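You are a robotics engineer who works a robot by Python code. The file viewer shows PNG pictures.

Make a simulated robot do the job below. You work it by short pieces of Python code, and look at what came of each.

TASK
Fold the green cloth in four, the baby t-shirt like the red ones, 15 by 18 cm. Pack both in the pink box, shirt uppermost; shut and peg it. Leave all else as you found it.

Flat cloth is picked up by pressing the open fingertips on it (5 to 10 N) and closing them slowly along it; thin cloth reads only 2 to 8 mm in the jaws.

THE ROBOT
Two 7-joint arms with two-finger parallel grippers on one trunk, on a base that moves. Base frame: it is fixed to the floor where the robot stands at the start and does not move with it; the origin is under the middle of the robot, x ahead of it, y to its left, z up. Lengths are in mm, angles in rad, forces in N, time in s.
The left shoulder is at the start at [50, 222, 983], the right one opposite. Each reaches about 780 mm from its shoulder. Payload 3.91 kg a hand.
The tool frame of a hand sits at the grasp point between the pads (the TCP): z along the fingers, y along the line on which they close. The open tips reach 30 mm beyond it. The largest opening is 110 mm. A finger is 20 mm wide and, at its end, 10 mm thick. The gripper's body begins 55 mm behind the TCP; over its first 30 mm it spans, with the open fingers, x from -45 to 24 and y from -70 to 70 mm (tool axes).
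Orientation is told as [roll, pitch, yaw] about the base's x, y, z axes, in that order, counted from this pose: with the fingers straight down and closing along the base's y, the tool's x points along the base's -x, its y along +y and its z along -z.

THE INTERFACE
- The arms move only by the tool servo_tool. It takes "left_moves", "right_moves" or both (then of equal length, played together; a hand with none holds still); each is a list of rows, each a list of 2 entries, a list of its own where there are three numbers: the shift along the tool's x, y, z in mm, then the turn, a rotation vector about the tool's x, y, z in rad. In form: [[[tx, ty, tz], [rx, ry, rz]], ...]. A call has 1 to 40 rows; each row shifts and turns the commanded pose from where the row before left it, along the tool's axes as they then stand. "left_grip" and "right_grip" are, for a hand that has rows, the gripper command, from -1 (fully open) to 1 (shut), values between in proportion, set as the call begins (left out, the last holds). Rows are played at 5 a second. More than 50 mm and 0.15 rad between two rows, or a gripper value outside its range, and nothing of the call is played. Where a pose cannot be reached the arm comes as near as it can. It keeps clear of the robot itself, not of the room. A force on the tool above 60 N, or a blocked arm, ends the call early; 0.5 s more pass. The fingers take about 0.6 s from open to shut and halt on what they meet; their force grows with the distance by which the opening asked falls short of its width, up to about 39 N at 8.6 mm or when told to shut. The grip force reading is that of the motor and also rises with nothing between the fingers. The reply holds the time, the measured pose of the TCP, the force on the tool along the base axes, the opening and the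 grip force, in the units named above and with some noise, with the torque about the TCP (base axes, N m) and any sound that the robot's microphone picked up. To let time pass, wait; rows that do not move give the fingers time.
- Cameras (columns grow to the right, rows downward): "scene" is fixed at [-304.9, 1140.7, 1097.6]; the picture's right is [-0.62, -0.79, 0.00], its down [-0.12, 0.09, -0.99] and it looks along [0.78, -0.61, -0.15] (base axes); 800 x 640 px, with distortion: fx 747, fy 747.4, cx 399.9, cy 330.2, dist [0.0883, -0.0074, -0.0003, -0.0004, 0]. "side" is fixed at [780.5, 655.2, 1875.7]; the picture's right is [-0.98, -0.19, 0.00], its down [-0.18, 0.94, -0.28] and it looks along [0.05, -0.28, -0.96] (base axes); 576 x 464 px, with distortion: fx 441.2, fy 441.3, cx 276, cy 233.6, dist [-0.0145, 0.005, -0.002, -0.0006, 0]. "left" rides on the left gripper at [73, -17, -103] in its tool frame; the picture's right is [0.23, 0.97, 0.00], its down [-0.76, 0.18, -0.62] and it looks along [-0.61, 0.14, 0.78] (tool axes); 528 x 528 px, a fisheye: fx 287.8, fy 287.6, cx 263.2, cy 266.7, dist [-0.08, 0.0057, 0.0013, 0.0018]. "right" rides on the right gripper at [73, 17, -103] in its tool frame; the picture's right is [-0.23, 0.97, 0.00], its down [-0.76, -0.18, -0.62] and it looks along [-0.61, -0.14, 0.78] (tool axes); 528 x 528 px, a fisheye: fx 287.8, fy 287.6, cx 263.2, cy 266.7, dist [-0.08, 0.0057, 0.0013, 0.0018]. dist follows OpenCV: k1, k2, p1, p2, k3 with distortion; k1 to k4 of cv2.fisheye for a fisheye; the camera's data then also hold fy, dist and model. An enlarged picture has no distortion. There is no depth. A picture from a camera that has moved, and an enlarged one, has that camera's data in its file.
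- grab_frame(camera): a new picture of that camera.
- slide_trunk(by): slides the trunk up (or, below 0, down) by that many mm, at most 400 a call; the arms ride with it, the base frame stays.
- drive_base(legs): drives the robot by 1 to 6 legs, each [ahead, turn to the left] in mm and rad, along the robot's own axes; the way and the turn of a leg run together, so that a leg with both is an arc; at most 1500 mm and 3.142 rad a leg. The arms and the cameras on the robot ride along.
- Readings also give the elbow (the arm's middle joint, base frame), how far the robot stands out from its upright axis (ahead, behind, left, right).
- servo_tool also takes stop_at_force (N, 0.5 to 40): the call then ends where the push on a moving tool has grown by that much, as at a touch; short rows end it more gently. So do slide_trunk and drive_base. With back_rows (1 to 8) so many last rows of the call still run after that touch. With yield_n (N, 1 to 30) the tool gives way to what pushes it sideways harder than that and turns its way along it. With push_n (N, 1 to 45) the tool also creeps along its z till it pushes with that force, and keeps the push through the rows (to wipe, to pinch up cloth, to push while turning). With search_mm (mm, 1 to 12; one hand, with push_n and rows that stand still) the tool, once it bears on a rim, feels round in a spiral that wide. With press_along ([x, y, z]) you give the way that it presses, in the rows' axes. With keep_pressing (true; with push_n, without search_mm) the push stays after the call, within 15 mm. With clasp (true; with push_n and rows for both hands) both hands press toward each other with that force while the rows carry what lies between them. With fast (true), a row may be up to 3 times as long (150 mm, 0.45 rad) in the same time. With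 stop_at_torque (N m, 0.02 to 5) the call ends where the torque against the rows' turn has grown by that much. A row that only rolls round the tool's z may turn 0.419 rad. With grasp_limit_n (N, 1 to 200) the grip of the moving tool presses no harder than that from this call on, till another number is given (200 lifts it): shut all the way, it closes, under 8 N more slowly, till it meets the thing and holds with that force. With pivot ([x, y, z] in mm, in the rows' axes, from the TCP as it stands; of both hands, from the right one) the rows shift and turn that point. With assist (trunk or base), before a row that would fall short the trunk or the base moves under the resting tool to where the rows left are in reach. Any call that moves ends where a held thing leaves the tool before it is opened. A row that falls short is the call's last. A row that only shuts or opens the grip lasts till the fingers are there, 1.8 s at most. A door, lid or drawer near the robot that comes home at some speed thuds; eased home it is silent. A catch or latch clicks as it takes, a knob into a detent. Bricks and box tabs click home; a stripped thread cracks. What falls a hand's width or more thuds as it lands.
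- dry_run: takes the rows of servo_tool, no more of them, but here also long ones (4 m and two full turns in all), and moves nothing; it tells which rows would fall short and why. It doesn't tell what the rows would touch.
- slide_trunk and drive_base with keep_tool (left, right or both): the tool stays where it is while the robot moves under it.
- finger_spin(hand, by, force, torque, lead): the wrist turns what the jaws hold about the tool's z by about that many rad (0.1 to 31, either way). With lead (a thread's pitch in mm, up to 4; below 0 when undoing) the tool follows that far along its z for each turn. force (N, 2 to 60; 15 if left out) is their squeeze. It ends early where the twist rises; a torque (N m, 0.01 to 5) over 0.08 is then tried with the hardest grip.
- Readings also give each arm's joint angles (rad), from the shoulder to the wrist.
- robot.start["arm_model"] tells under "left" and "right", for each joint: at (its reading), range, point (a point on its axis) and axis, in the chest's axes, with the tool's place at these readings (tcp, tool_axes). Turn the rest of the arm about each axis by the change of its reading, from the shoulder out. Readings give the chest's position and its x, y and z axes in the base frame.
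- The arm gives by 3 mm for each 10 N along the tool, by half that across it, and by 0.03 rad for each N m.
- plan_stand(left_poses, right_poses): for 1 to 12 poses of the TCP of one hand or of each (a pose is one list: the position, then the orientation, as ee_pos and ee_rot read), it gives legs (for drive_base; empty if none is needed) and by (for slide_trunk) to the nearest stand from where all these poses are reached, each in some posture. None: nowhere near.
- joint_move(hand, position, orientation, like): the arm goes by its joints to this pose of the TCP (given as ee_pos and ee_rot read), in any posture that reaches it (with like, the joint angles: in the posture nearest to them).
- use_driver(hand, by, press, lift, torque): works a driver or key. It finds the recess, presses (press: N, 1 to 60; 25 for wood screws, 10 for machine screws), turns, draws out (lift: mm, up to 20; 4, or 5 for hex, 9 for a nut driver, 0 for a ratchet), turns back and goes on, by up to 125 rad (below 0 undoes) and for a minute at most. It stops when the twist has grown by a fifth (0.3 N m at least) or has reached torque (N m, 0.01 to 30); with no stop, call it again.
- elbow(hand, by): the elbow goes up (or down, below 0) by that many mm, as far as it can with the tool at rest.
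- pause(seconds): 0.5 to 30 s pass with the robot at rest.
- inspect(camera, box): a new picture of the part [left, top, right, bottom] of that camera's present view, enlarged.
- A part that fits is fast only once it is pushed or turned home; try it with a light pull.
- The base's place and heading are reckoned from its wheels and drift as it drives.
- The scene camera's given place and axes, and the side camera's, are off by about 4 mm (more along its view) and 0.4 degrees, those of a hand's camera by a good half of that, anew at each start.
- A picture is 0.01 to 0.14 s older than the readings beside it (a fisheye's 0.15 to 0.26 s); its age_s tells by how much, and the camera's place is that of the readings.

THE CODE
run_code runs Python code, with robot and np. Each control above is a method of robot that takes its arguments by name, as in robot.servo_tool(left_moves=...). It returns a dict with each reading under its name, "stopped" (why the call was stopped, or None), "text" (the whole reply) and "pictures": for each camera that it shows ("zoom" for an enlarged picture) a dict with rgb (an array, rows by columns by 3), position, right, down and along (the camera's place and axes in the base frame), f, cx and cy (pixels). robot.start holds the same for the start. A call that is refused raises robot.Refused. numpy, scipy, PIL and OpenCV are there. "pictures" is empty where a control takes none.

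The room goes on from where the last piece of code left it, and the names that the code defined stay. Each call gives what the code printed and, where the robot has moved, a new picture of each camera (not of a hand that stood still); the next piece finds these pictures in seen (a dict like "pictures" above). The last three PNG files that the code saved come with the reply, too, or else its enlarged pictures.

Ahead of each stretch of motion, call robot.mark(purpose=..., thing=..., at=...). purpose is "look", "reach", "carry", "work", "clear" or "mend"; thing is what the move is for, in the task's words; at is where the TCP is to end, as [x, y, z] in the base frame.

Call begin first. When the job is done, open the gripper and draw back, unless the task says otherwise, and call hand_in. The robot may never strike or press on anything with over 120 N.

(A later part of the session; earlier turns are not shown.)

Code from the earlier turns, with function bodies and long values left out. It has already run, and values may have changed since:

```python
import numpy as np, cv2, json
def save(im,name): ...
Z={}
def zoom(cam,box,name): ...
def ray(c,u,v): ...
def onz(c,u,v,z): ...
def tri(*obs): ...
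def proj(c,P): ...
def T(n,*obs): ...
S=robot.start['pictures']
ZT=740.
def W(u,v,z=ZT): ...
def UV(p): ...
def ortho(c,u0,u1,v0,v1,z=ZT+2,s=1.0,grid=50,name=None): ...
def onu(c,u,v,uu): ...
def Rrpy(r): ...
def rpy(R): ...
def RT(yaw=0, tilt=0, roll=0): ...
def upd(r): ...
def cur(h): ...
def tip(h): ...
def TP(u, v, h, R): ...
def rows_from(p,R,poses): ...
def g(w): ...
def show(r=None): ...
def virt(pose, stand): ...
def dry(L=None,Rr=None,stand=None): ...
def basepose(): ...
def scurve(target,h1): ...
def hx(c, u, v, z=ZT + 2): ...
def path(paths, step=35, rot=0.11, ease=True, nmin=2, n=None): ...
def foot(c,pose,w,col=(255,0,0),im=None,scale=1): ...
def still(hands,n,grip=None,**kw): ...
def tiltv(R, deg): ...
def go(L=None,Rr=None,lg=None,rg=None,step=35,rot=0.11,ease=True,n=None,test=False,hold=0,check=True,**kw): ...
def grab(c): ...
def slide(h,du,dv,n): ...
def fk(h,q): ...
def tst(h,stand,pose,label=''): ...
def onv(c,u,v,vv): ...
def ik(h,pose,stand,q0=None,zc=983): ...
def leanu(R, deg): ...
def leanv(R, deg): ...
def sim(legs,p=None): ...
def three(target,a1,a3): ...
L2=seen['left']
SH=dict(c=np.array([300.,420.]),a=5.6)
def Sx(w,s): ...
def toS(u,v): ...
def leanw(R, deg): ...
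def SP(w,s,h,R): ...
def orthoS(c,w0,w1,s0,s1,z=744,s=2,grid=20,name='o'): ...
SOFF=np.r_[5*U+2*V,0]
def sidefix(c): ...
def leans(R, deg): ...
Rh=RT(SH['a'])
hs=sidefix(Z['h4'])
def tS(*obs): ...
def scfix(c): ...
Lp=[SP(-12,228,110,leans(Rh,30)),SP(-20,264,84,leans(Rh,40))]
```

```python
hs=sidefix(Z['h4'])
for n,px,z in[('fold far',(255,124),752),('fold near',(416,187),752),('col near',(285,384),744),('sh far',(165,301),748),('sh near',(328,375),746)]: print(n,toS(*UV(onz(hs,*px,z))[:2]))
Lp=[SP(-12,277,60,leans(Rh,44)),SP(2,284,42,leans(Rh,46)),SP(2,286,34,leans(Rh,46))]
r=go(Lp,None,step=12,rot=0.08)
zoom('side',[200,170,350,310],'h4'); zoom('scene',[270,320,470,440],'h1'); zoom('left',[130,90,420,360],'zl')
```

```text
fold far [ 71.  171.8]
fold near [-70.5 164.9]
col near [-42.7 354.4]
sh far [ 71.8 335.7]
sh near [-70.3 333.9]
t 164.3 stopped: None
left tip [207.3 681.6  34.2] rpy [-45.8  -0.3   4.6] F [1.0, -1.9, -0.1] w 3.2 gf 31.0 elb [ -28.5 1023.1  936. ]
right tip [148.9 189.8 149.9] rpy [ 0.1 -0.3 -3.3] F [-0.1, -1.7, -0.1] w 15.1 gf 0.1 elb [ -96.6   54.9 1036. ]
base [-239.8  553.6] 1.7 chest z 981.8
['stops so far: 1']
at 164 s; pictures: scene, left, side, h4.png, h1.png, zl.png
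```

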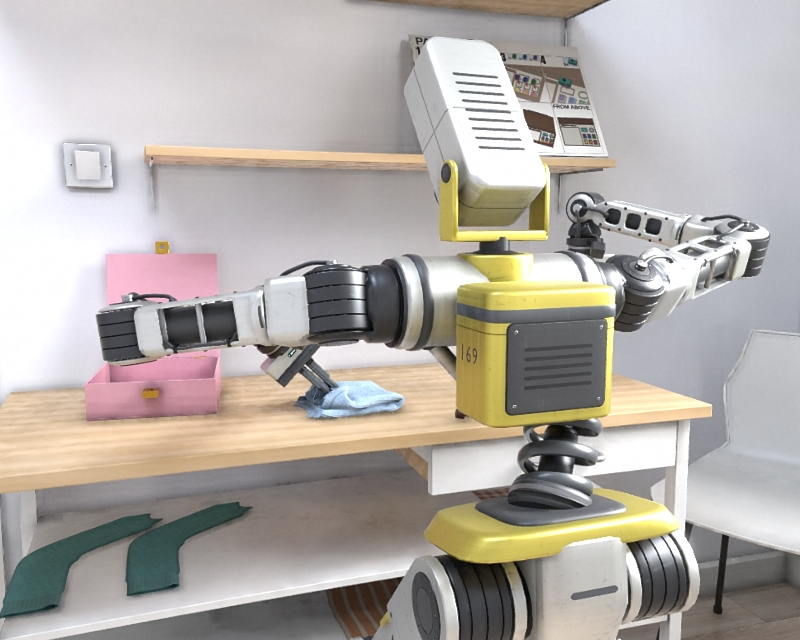

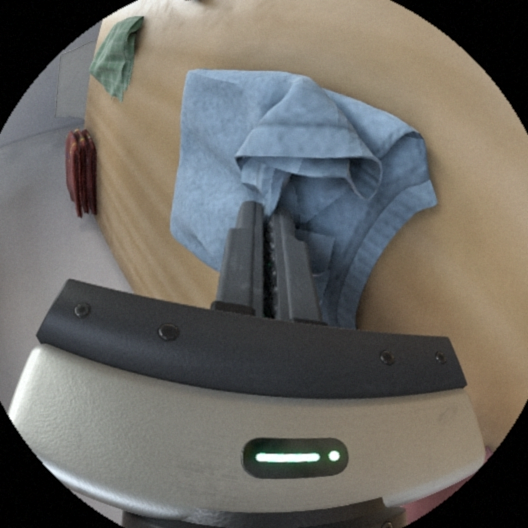

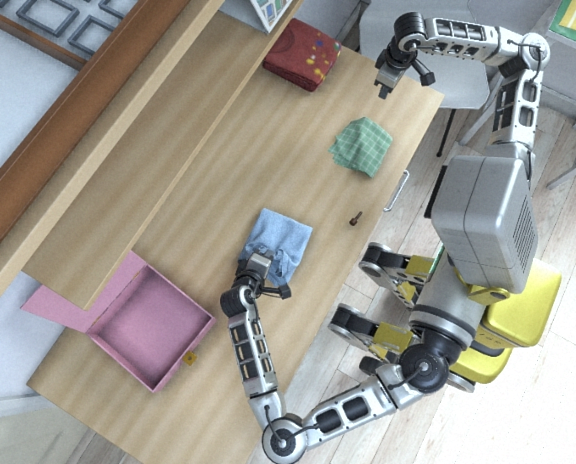

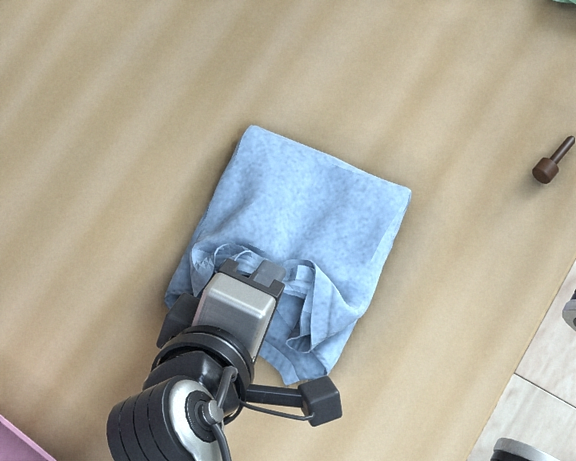

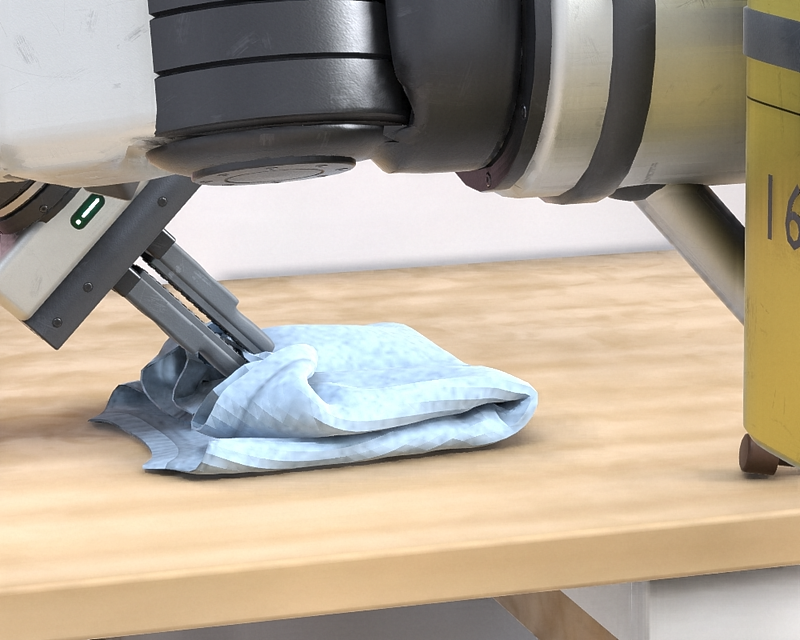

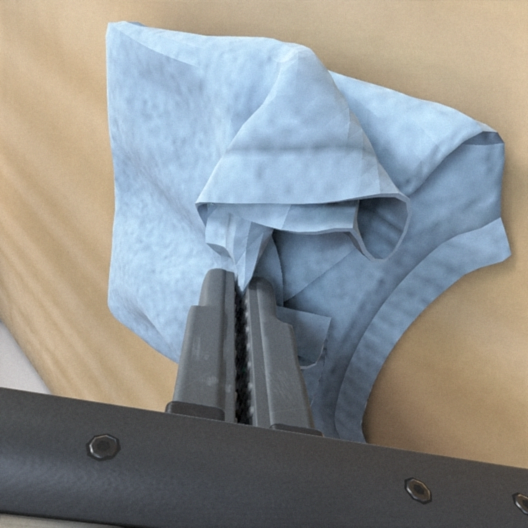

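```python
robot.mark(purpose='clear',thing='baby t-shirt',at=SP(10,300,150,Rh)[0].tolist())
r=go([SP(2,287,36,leans(Rh,46))],None,lg=g(18),n=2)
r=go([SP(2,318,62,leans(Rh,44)),SP(10,330,110,leans(Rh,25)),SP(30,300,150,leans(Rh,0))],None,step=22,rot=0.12)
zoom('side',[200,170,350,310],'h4'); zoom('scene',[270,320,470,440],'h1'); zoom('left',[120,30,380,280],'zl')
```

```text
t 165.0 stopped: None
left tip [206.2 681.8  35.3] rpy [-46.2  -0.1   4.6] F [1.9, -1.4, -1.1] w 18.3 gf 0.0 elb [ -29.8 1023.7  935. ]
right tip [148.9 189.8 149.9] rpy [ 0.1 -0.3 -3.3] F [-0.1, -1.7, -0.2] w 15.1 gf 0.0 elb [ -96.6   54.9 1036. ]
base [-239.8  553.6] 1.7 chest z 981.8
['stops so far: 1']
t 167.8 stopped: None
left tip [233.2 697.9 150.4] rpy [0.3 0.2 5.2] F [1.0, 1.6, -0.9] w 18.3 gf 0.1 elb [  59.   918.8 1052. ]
right tip [149.  189.8 149.9] rpy [ 0.  -0.3 -3.3] F [-0.3, -0.4, 0.0] w 15.1 gf 0.1 elb [ -96.6   54.9 1037. ]
base [-239.8  553.6] 1.7 chest z 982.1
['stops so far: 1']
at 168 s; pictures: scene, left, side, h4.png, h1.png, zl.png
```

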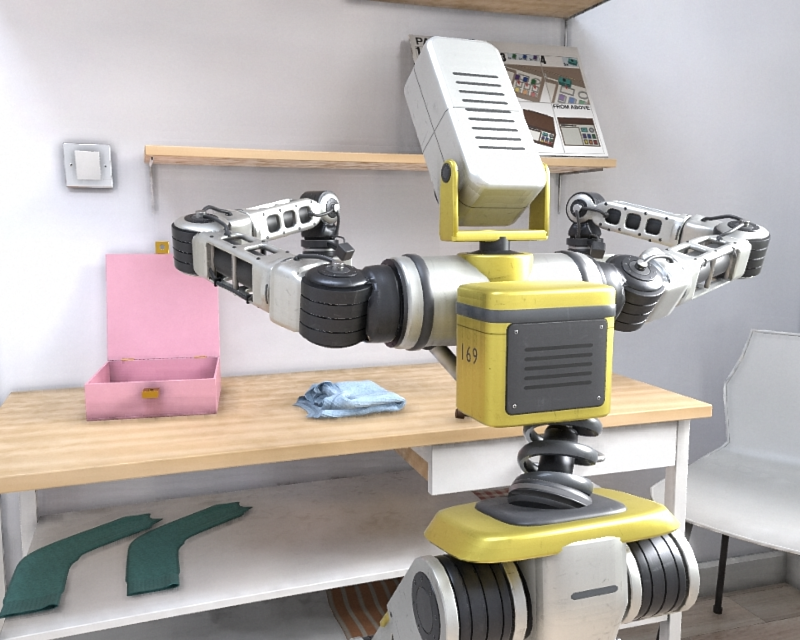

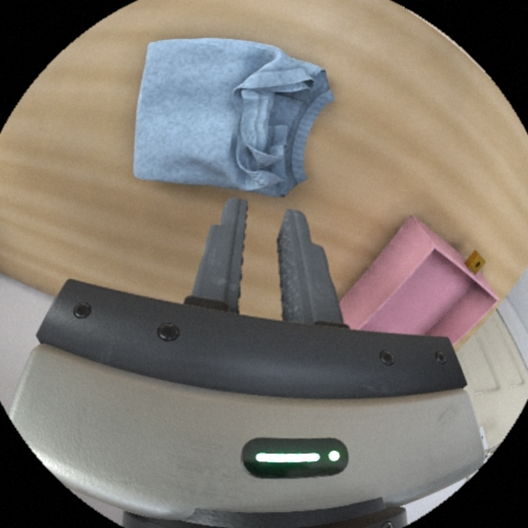

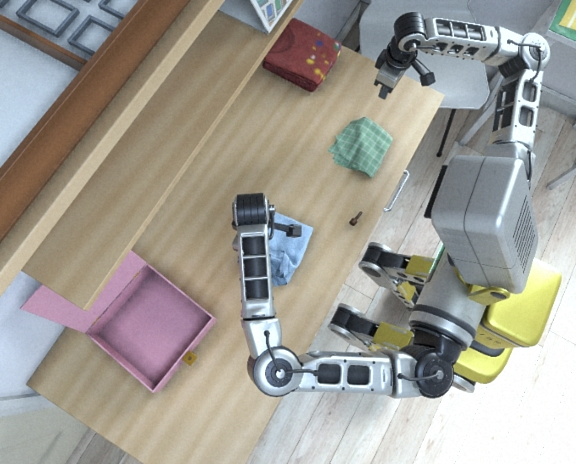

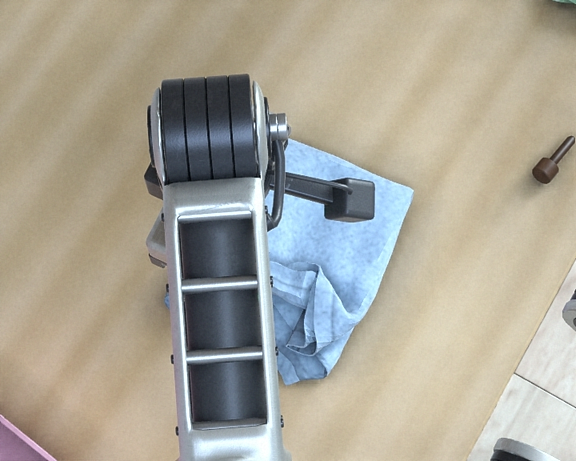

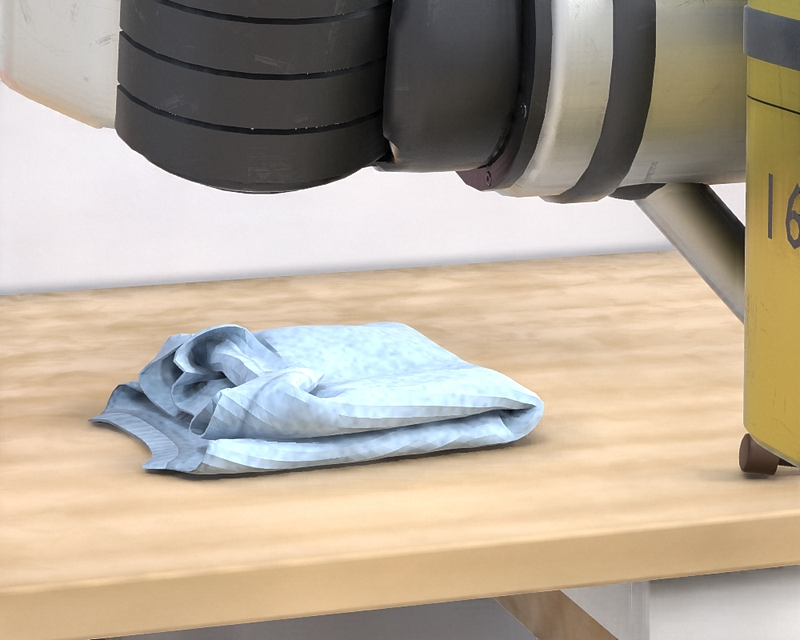

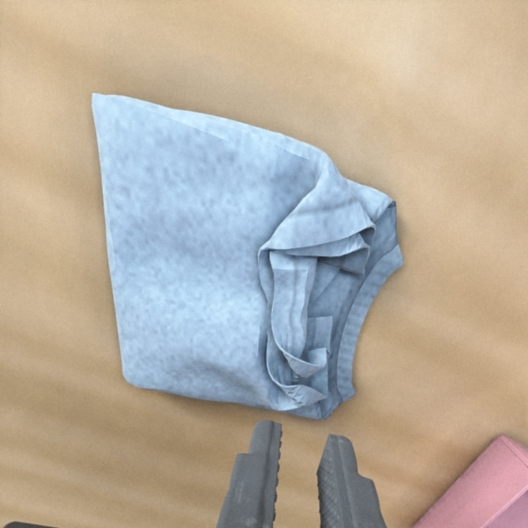

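```python
orthoS(Z['zl'],-110,110,140,380,z=772,s=3.5,grid=10,name='o1')
zl=Z['zl']; h1=scfix(Z['h1']); hs=sidefix(Z['h4'])
print('dog-ear tip',tS((zl,259,251),(hs,319,265)))
print('fold near',tS((zl,93,94),(hs,413,189)))
print('ear outer',tS((zl,374,228),(hs,313,353)))
print('col near',tS((zl,403,262),(hs,286,384),(h1,144,469)))
print('col far',tS((zl,355,393),(h1,90,421)))
zoom('left',[215,50,335,210],'zl2')
```

```text
dog-ear tip (array([-28.9, 261.4,  28.7]), [0.5, 0.5])
fold near (array([-70.4, 175.2,  35.5]), [0.2, 0.2])
ear outer (array([-54.8, 325.9,  24.6]), [1.4, 1.4])
col near (array([-44.2, 354.2,   4.1]), [0.8, 0.9, 0.1])
col far (array([ 47.3, 352.8,   4.4]), [0.1, 0.1])
at 168 s; pictures: o1.png, zl2.png
```

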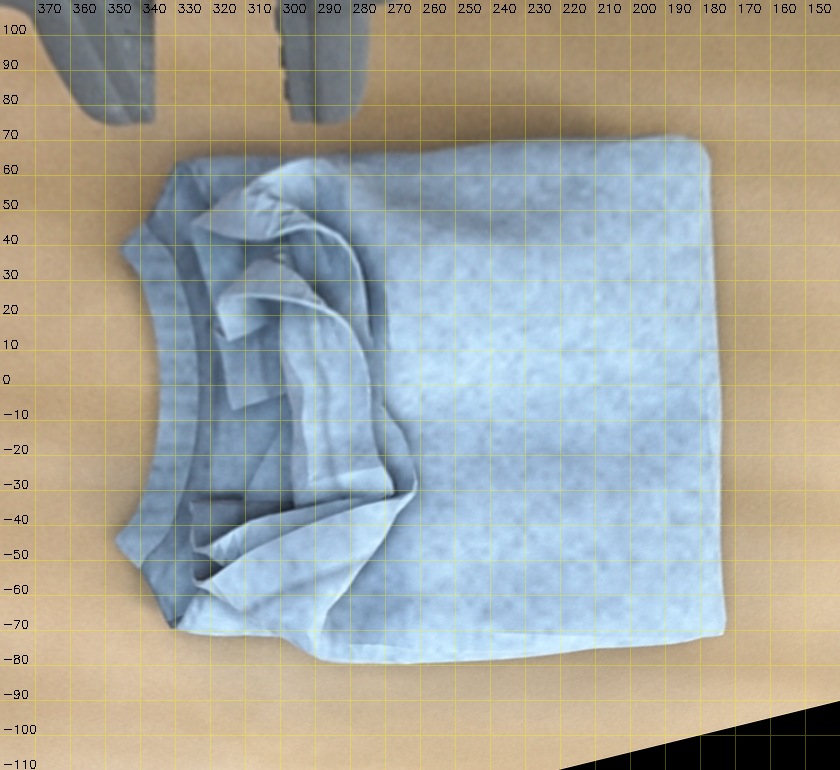

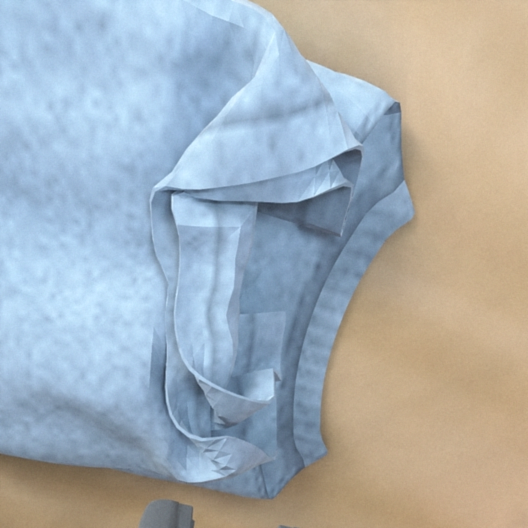

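```python
Ra=leans(Rh,-45)
d1=np.array([-0.5,0.866]); Rsw=RT(SH['a']+30)
def SW(p,h,d=d1,R=None): q=np.array(p)+50*d; return SP(q[0],q[1],h,Rsw if R is None else R)
robot.mark(purpose='mend',thing='baby t-shirt',at=SW((-18,246),20)[0].tolist())
r=go([SW((-10,248),110),SW((-17,245),60),SW((-17,245),45)],[TP(195,430,130,leans(Rh,-25)),SP(10,190,60,Ra),SP(10,196,17,Ra)],lg=g(100),rg=1,step=30,rot=0.12)
zoom('scene',[270,320,470,440],'h1'); zl=zoom('left',[90,70,400,330],'zl')
save(foot(zl,SW((-17,245),26),100),'o.png')
```

```text
t 172.1 stopped: None
left tip [162.  679.7  45.3] rpy [-0.3  0.  34.3] F [1.4, 1.0, 1.4] w 100.0 gf 0.0 elb [  49.6  946.3 1015. ]
right tip [220.5 592.5  16.8] rpy [45.1  0.1  4.8] F [-2.5, -1.2, 2.9] w 0.0 gf 30.4 elb [ 80.9 200.2 973. ]
base [-239.9  553.7] 1.7 chest z 981.6
['stops so far: 1']
at 172 s; pictures: scene, right, left, side, h1.png, zl.png, o.png
```

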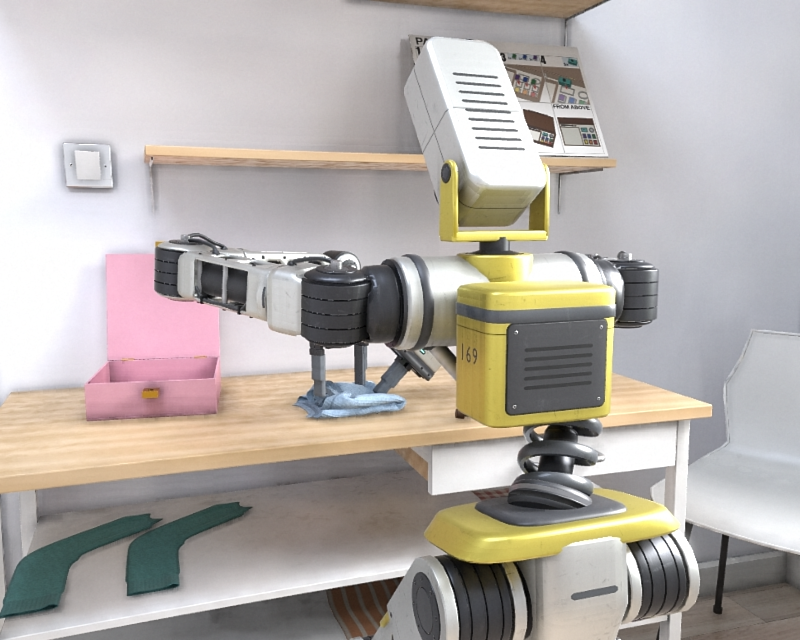

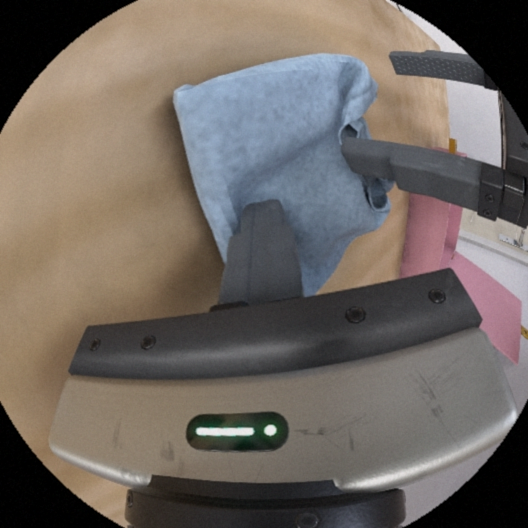

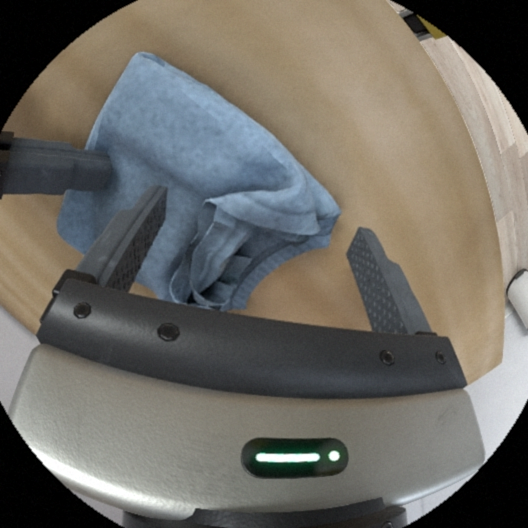

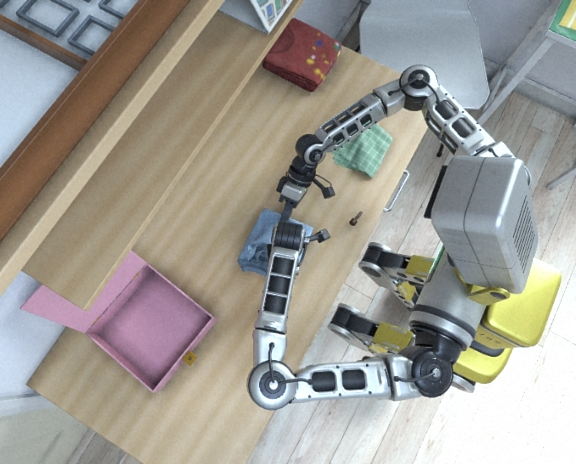

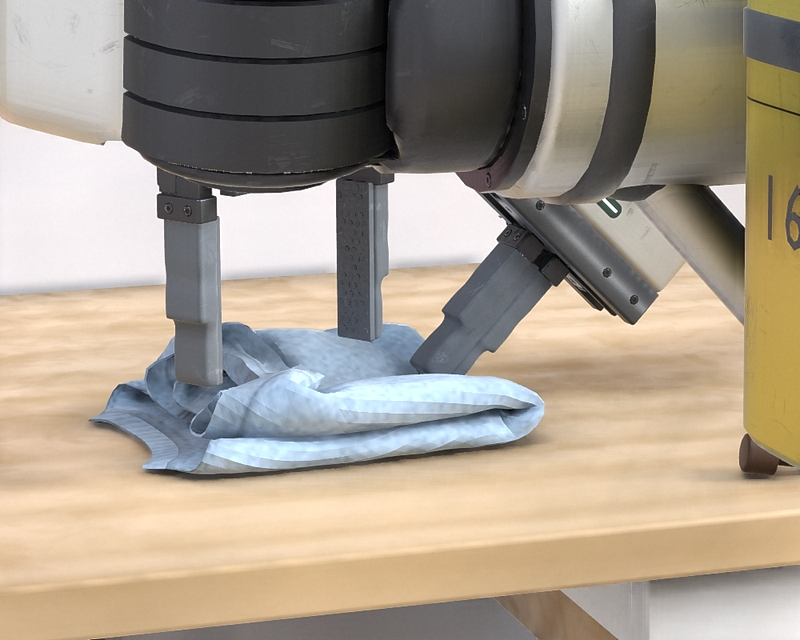

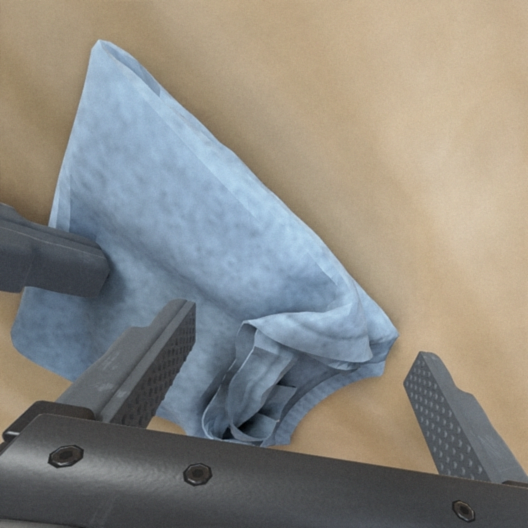

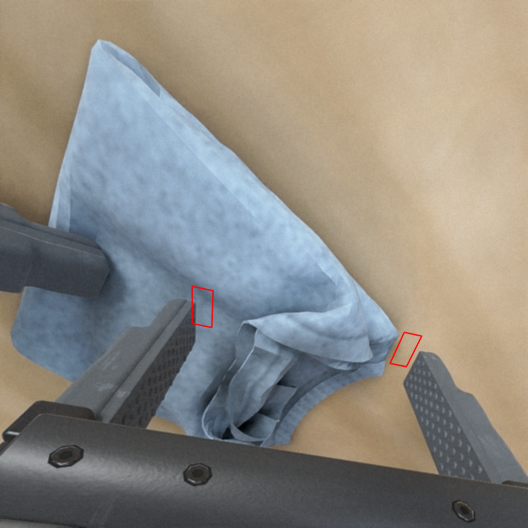

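```python
rp=SP(10,196,12.5,Ra)
r=go([SW((-17,245),16),SW((-26,262),15),SW((-45,295),17),SW((-60,322),19)],[rp,rp,rp,rp],step=12)
zoom('scene',[270,320,470,440],'h1'); zl=zoom('left',[60,70,370,330],'zl'); zr=zoom('right',[160,30,440,300],'zr')
```

```text
t 175.1 stopped: None
left tip [113.3 753.4  19.6] rpy [-0.4  0.1 34.8] F [1.3, -0.5, -0.3] w 100.0 gf 0.2 elb [ -11.7 1014.1  997. ]
right tip [221.7 592.3  13.1] rpy [45.1  0.   4.8] F [-0.5, -0.1, 4.6] w 0.0 gf 30.3 elb [ 81.9 200.5 971. ]
base [-239.9  553.7] 1.7 chest z 981.6
['stops so far: 1']
at 175 s; pictures: scene, right, left, side, h1.png, zl.png, zr.png
```

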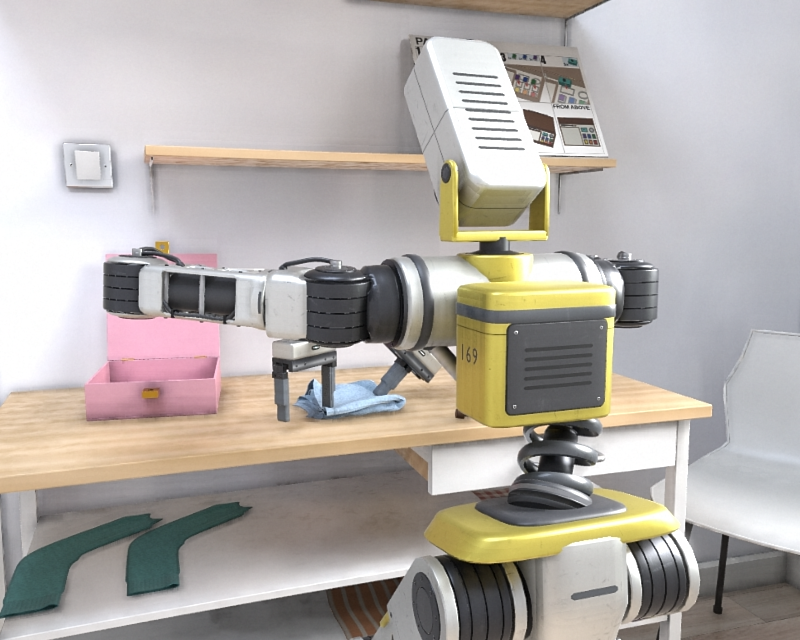

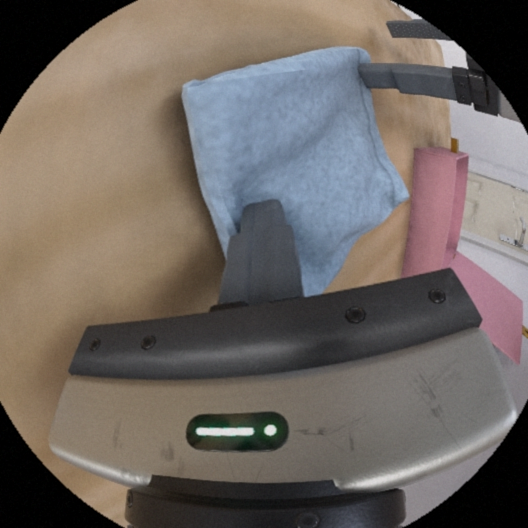

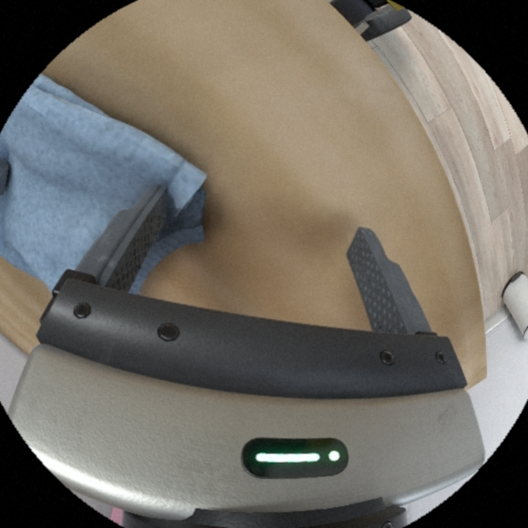

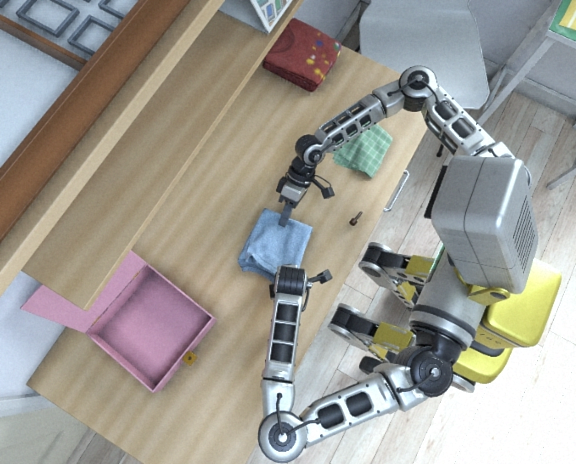

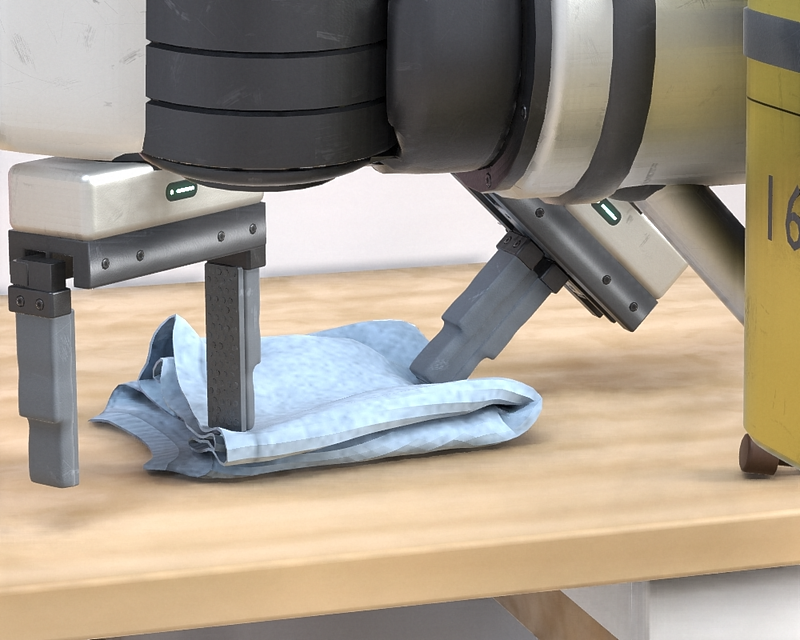

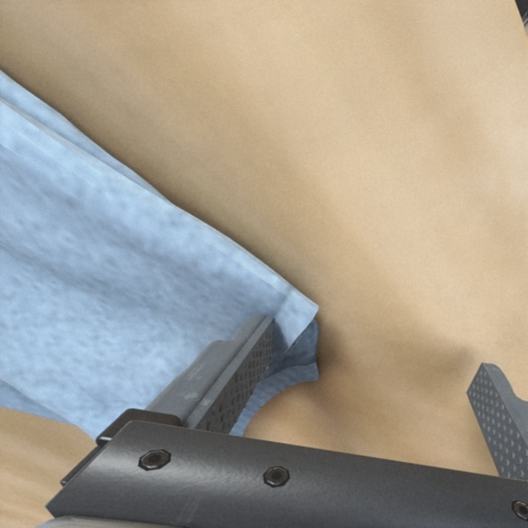

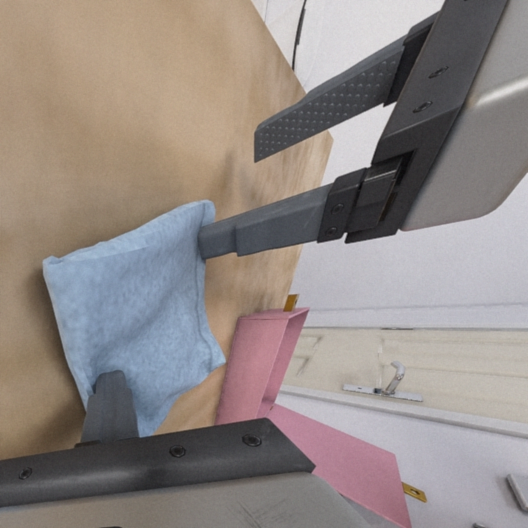

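```python
d2=np.array([0.17,0.985]); R2=RT(SH['a']-10)
rp=cur('right')
def SW2(p,h): return SW(p,h,d2,R2)
r=go([SW((-58,320),48),SW((-10,280),70,np.array([-0.17,0.985]),RT(SH['a']+10)),SW2((32,250),50),SW2((35,252),22),SW2((45,290),19),SW2((55,322),19)],None,step=16,rot=0.12)
zoom('scene',[270,320,470,440],'h1'); zr=zoom('right',[160,30,440,300],'zr')
```

```text
t 180.0 stopped: None
left tip [260.3 771.   18.4] rpy [ 0.3  0.3 -5.3] F [-0.8, -0.7, 1.2] w 100.0 gf 0.0 elb [ 43.5 957.9 993. ]
right tip [221.5 592.3  12.9] rpy [45.1  0.   4.8] F [-0.1, 0.4, 4.6] w 0.0 gf 30.8 elb [ 81.9 200.5 971. ]
base [-239.8  553.6] 1.7 chest z 982.4
['stops so far: 1']
at 180 s; pictures: scene, left, side, h1.png, zr.png
```

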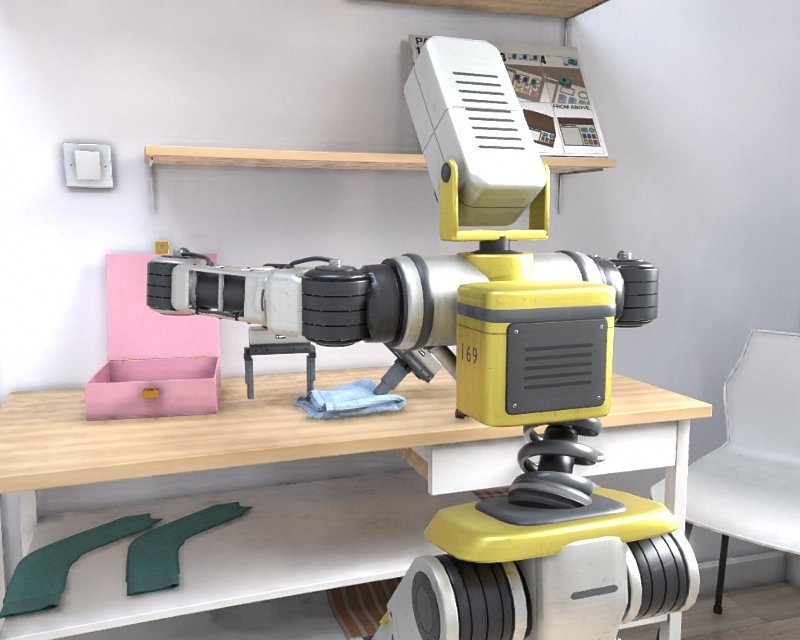

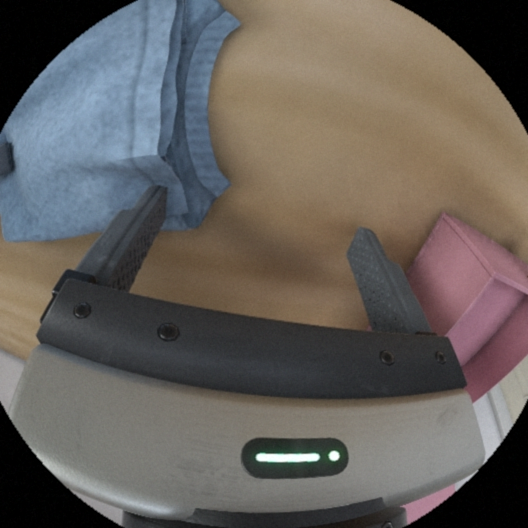

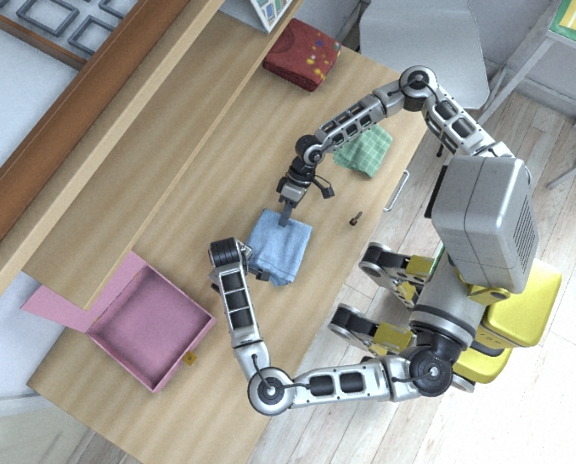

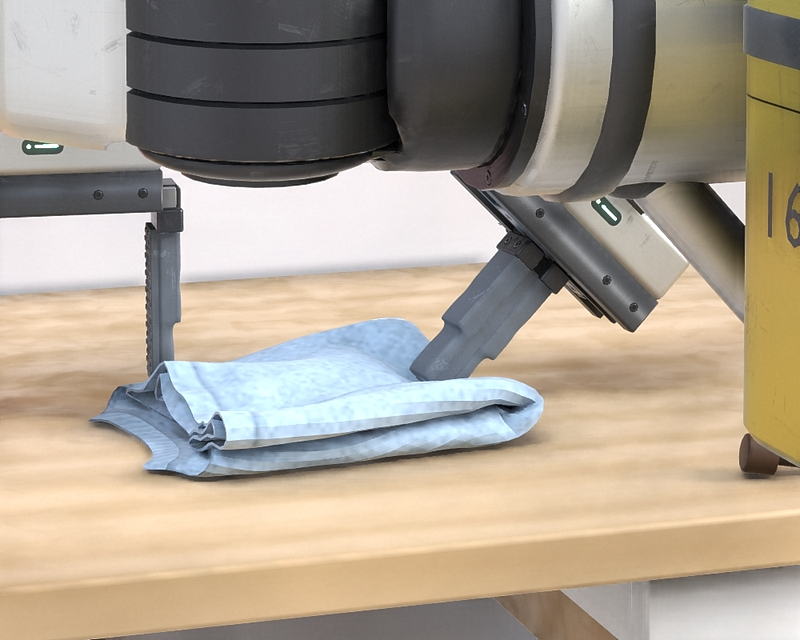

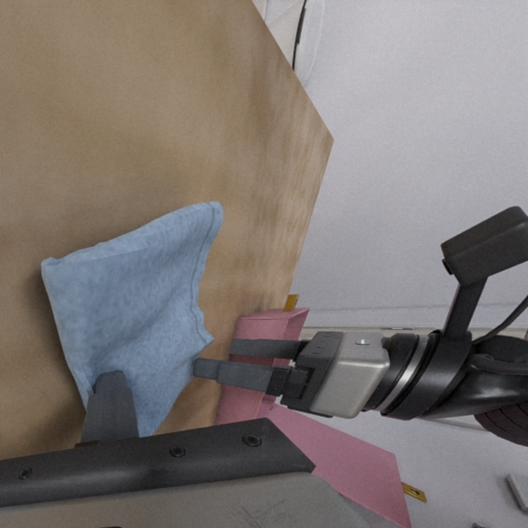

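```python
for px in[(450,312),(490,280),(520,255),(432,338)]: print('floor line',UV(onz(L2,*px,0)))
for px in[(0,425),(60,437),(10,452),(80,440)]: print('side floor',UV(onz(S['side'],*px,0)))
Lp=[SW2((55,324),60),TP(200,800,160,RT(5)),TP(130,830,210,RT(15)),TP(100,840,220,RT(20))]
Rp=[SP(10,180,55,Ra),TP(195,440,135,leanv(RT(-45),-25)),TP(165,300,160,leanv(RT(-115),-20)),TP(135,175,130,leanv(RT(-180),-25))]
robot.mark(purpose='reach',thing='green cloth',at=TP(138,230,25,leanv(RT(-180),-45))[0].tolist())
r=go(Lp,Rp,lg=g(60),rg=g(44),step=35,rot=0.125)
zoom('side',[200,170,350,310],'h4'); orthoS(sidefix(Z['h4']),-110,110,140,380,z=762,s=3,grid=10,name='o1'); zoom('right',[60,20,380,300],'zr')
```

```text
floor line [ 564.7 2666.5    0. ]
floor line [ 183.  2767.5    0. ]
floor line [-139.9 2887.6    0. ]
floor line [ 827.4 2781.6    0. ]
side floor [ 878.4 1658.     0. ]
side floor [ 645.9 1572.9    0. ]
side floor [ 781.3 1714.6    0. ]
side floor [ 571.3 1542.     0. ]
t 187.5 stopped: None
left tip [100.4 840.2 219.8] rpy [-0.2 -0.1 19.9] F [3.3, 1.1, -1.4] w 60.0 gf 0.1 elb [ -74.2 1039.2 1063. ]
right tip [134.2 175.8 130.6] rpy [-24.9   0.3 179.9] F [-0.3, -1.7, 1.0] w 44.4 gf 0.1 elb [-144.2   39.6 1001. ]
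base [-239.9  553.7] 1.7 chest z 980.7
['stops so far: 1']
at 187 s; pictures: scene, right, left, side, h4.png, o1.png, zr.png
```

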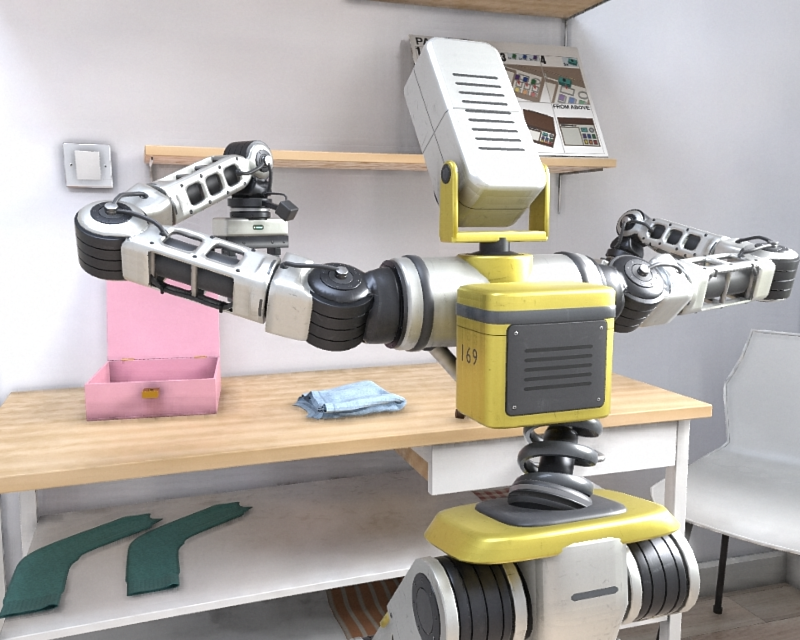

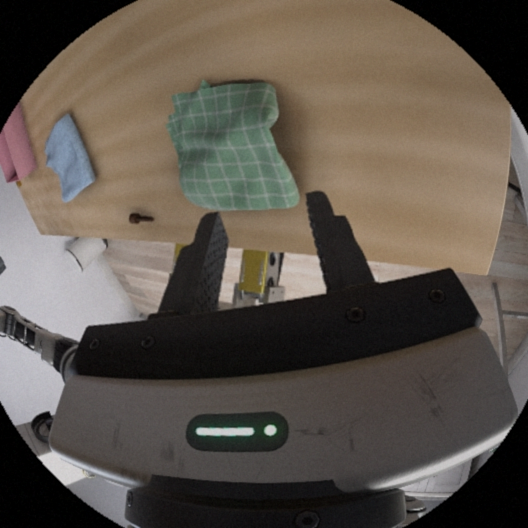

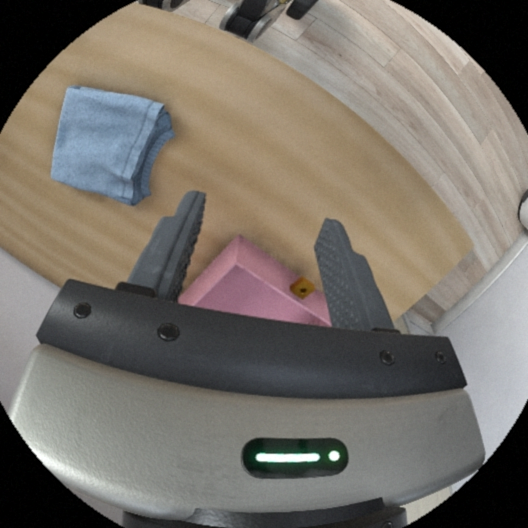

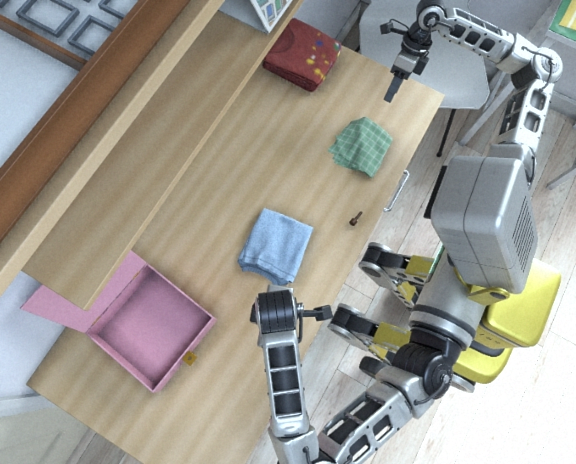

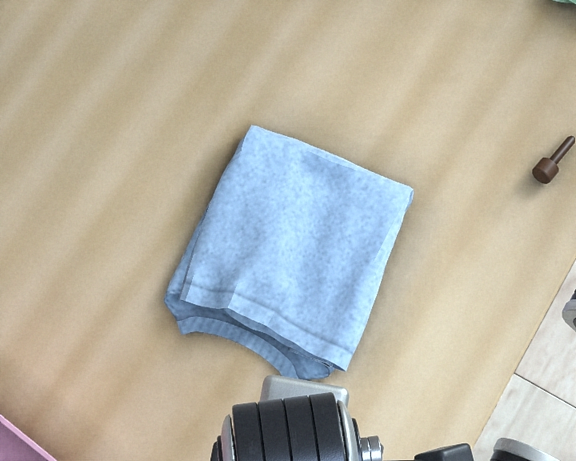

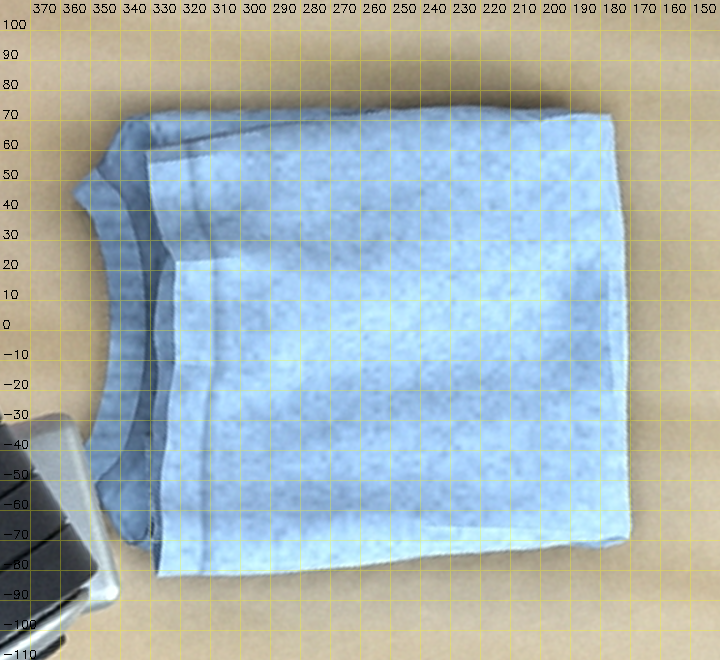

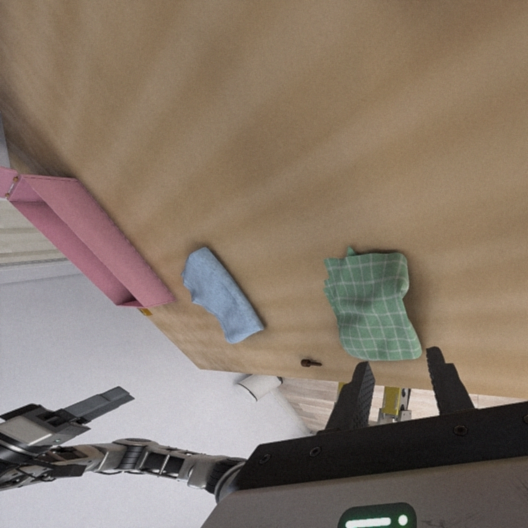

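```python
zr=zoom('right',[160,70,320,220],'zr'); hs=sidefix(zoom('side',[325,110,405,190],'h4'))
```

```text
at 187 s; pictures: zr.png, h4.png
```

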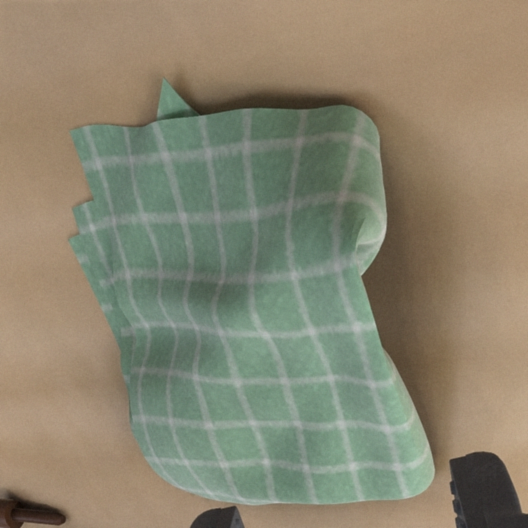

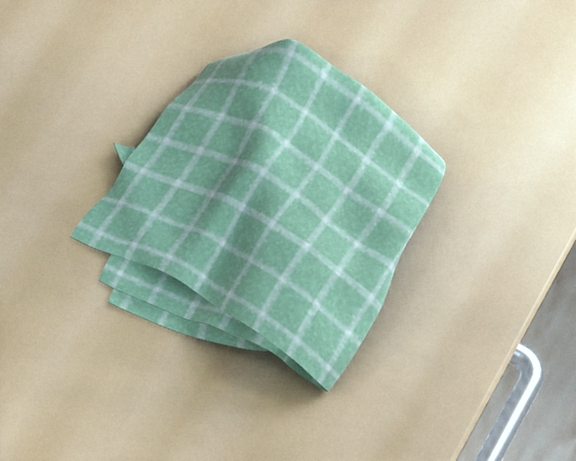

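```python
for a,b in[((398,468),(417,152)),((387,428),(388,126)),((372,380),(357,99)),((353,328),(326,71)),((340,268),(293,50)),((361,275),(291,39)),((434,475),(445,165)),((164,79),(114,143)),((72,128),(71,237)),((73,206),(100,281)),((69,239),(109,302))]:
    p,e=tri((zr,*a),(hs,*b)); print(a,UV(p)-[0,0,ZT],e)
```

```text
(398, 468) [ 91.5 216.8  16.9] [0.3, 0.3]
(387, 428) [110.2 215.   22.9] [0.1, 0.1]
(372, 380) [130.  213.6  29.5] [0.7, 0.7]
(353, 328) [149.5 212.5  37.6] [0.8, 0.8]
(340, 268) [167.9 211.5  40. ] [0.4, 0.4]
(361, 275) [168.4 205.7  40.2] [2.9, 2.9]
(434, 475) [ 78.5 208.1   1.7] [1.7, 1.7]
(164, 79) [225.  279.7   4. ] [0.1, 0.1]
(72, 128) [220.8 332.3  -3.2] [0.7, 0.7]
(73, 206) [197.4 346.6  -2.7] [1.0, 1.0]
(69, 239) [187.6 354.9  -1.6] [0.4, 0.4]
at 187 s; pictures: none, as the robot has not moved
```

```python
Rg=leanu(leanv(RT(-180),-48),-12)
gp=TP(147,223,25,Rg)
def back(pose,d): return pose[0]-d*pose[1][:,2],pose[1]
r=go(None,[back(gp,55),back(gp,25),gp],rg=g(36),step=18,rot=0.1)
zr=zoom('right',[130,60,400,330],'zr'); zoom('side',[325,95,425,190],'h4')
```

```text
t 189.8 stopped: None
left tip [100.4 839.9 219.2] rpy [-0.1 -0.1 19.9] F [3.0, 1.1, 0.3] w 60.0 gf 0.0 elb [ -74.5 1040.1 1065. ]
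right tip [146.  223.1  25.1] rpy [-47.9  11.7 179.9] F [-0.8, -1.7, 1.6] w 37.4 gf 0.0 elb [-163.5   37.3  976. ]
base [-239.9  553.7] 1.7 chest z 983.7
['stops so far: 1']
at 190 s; pictures: scene, right, side, zr.png, h4.png
```

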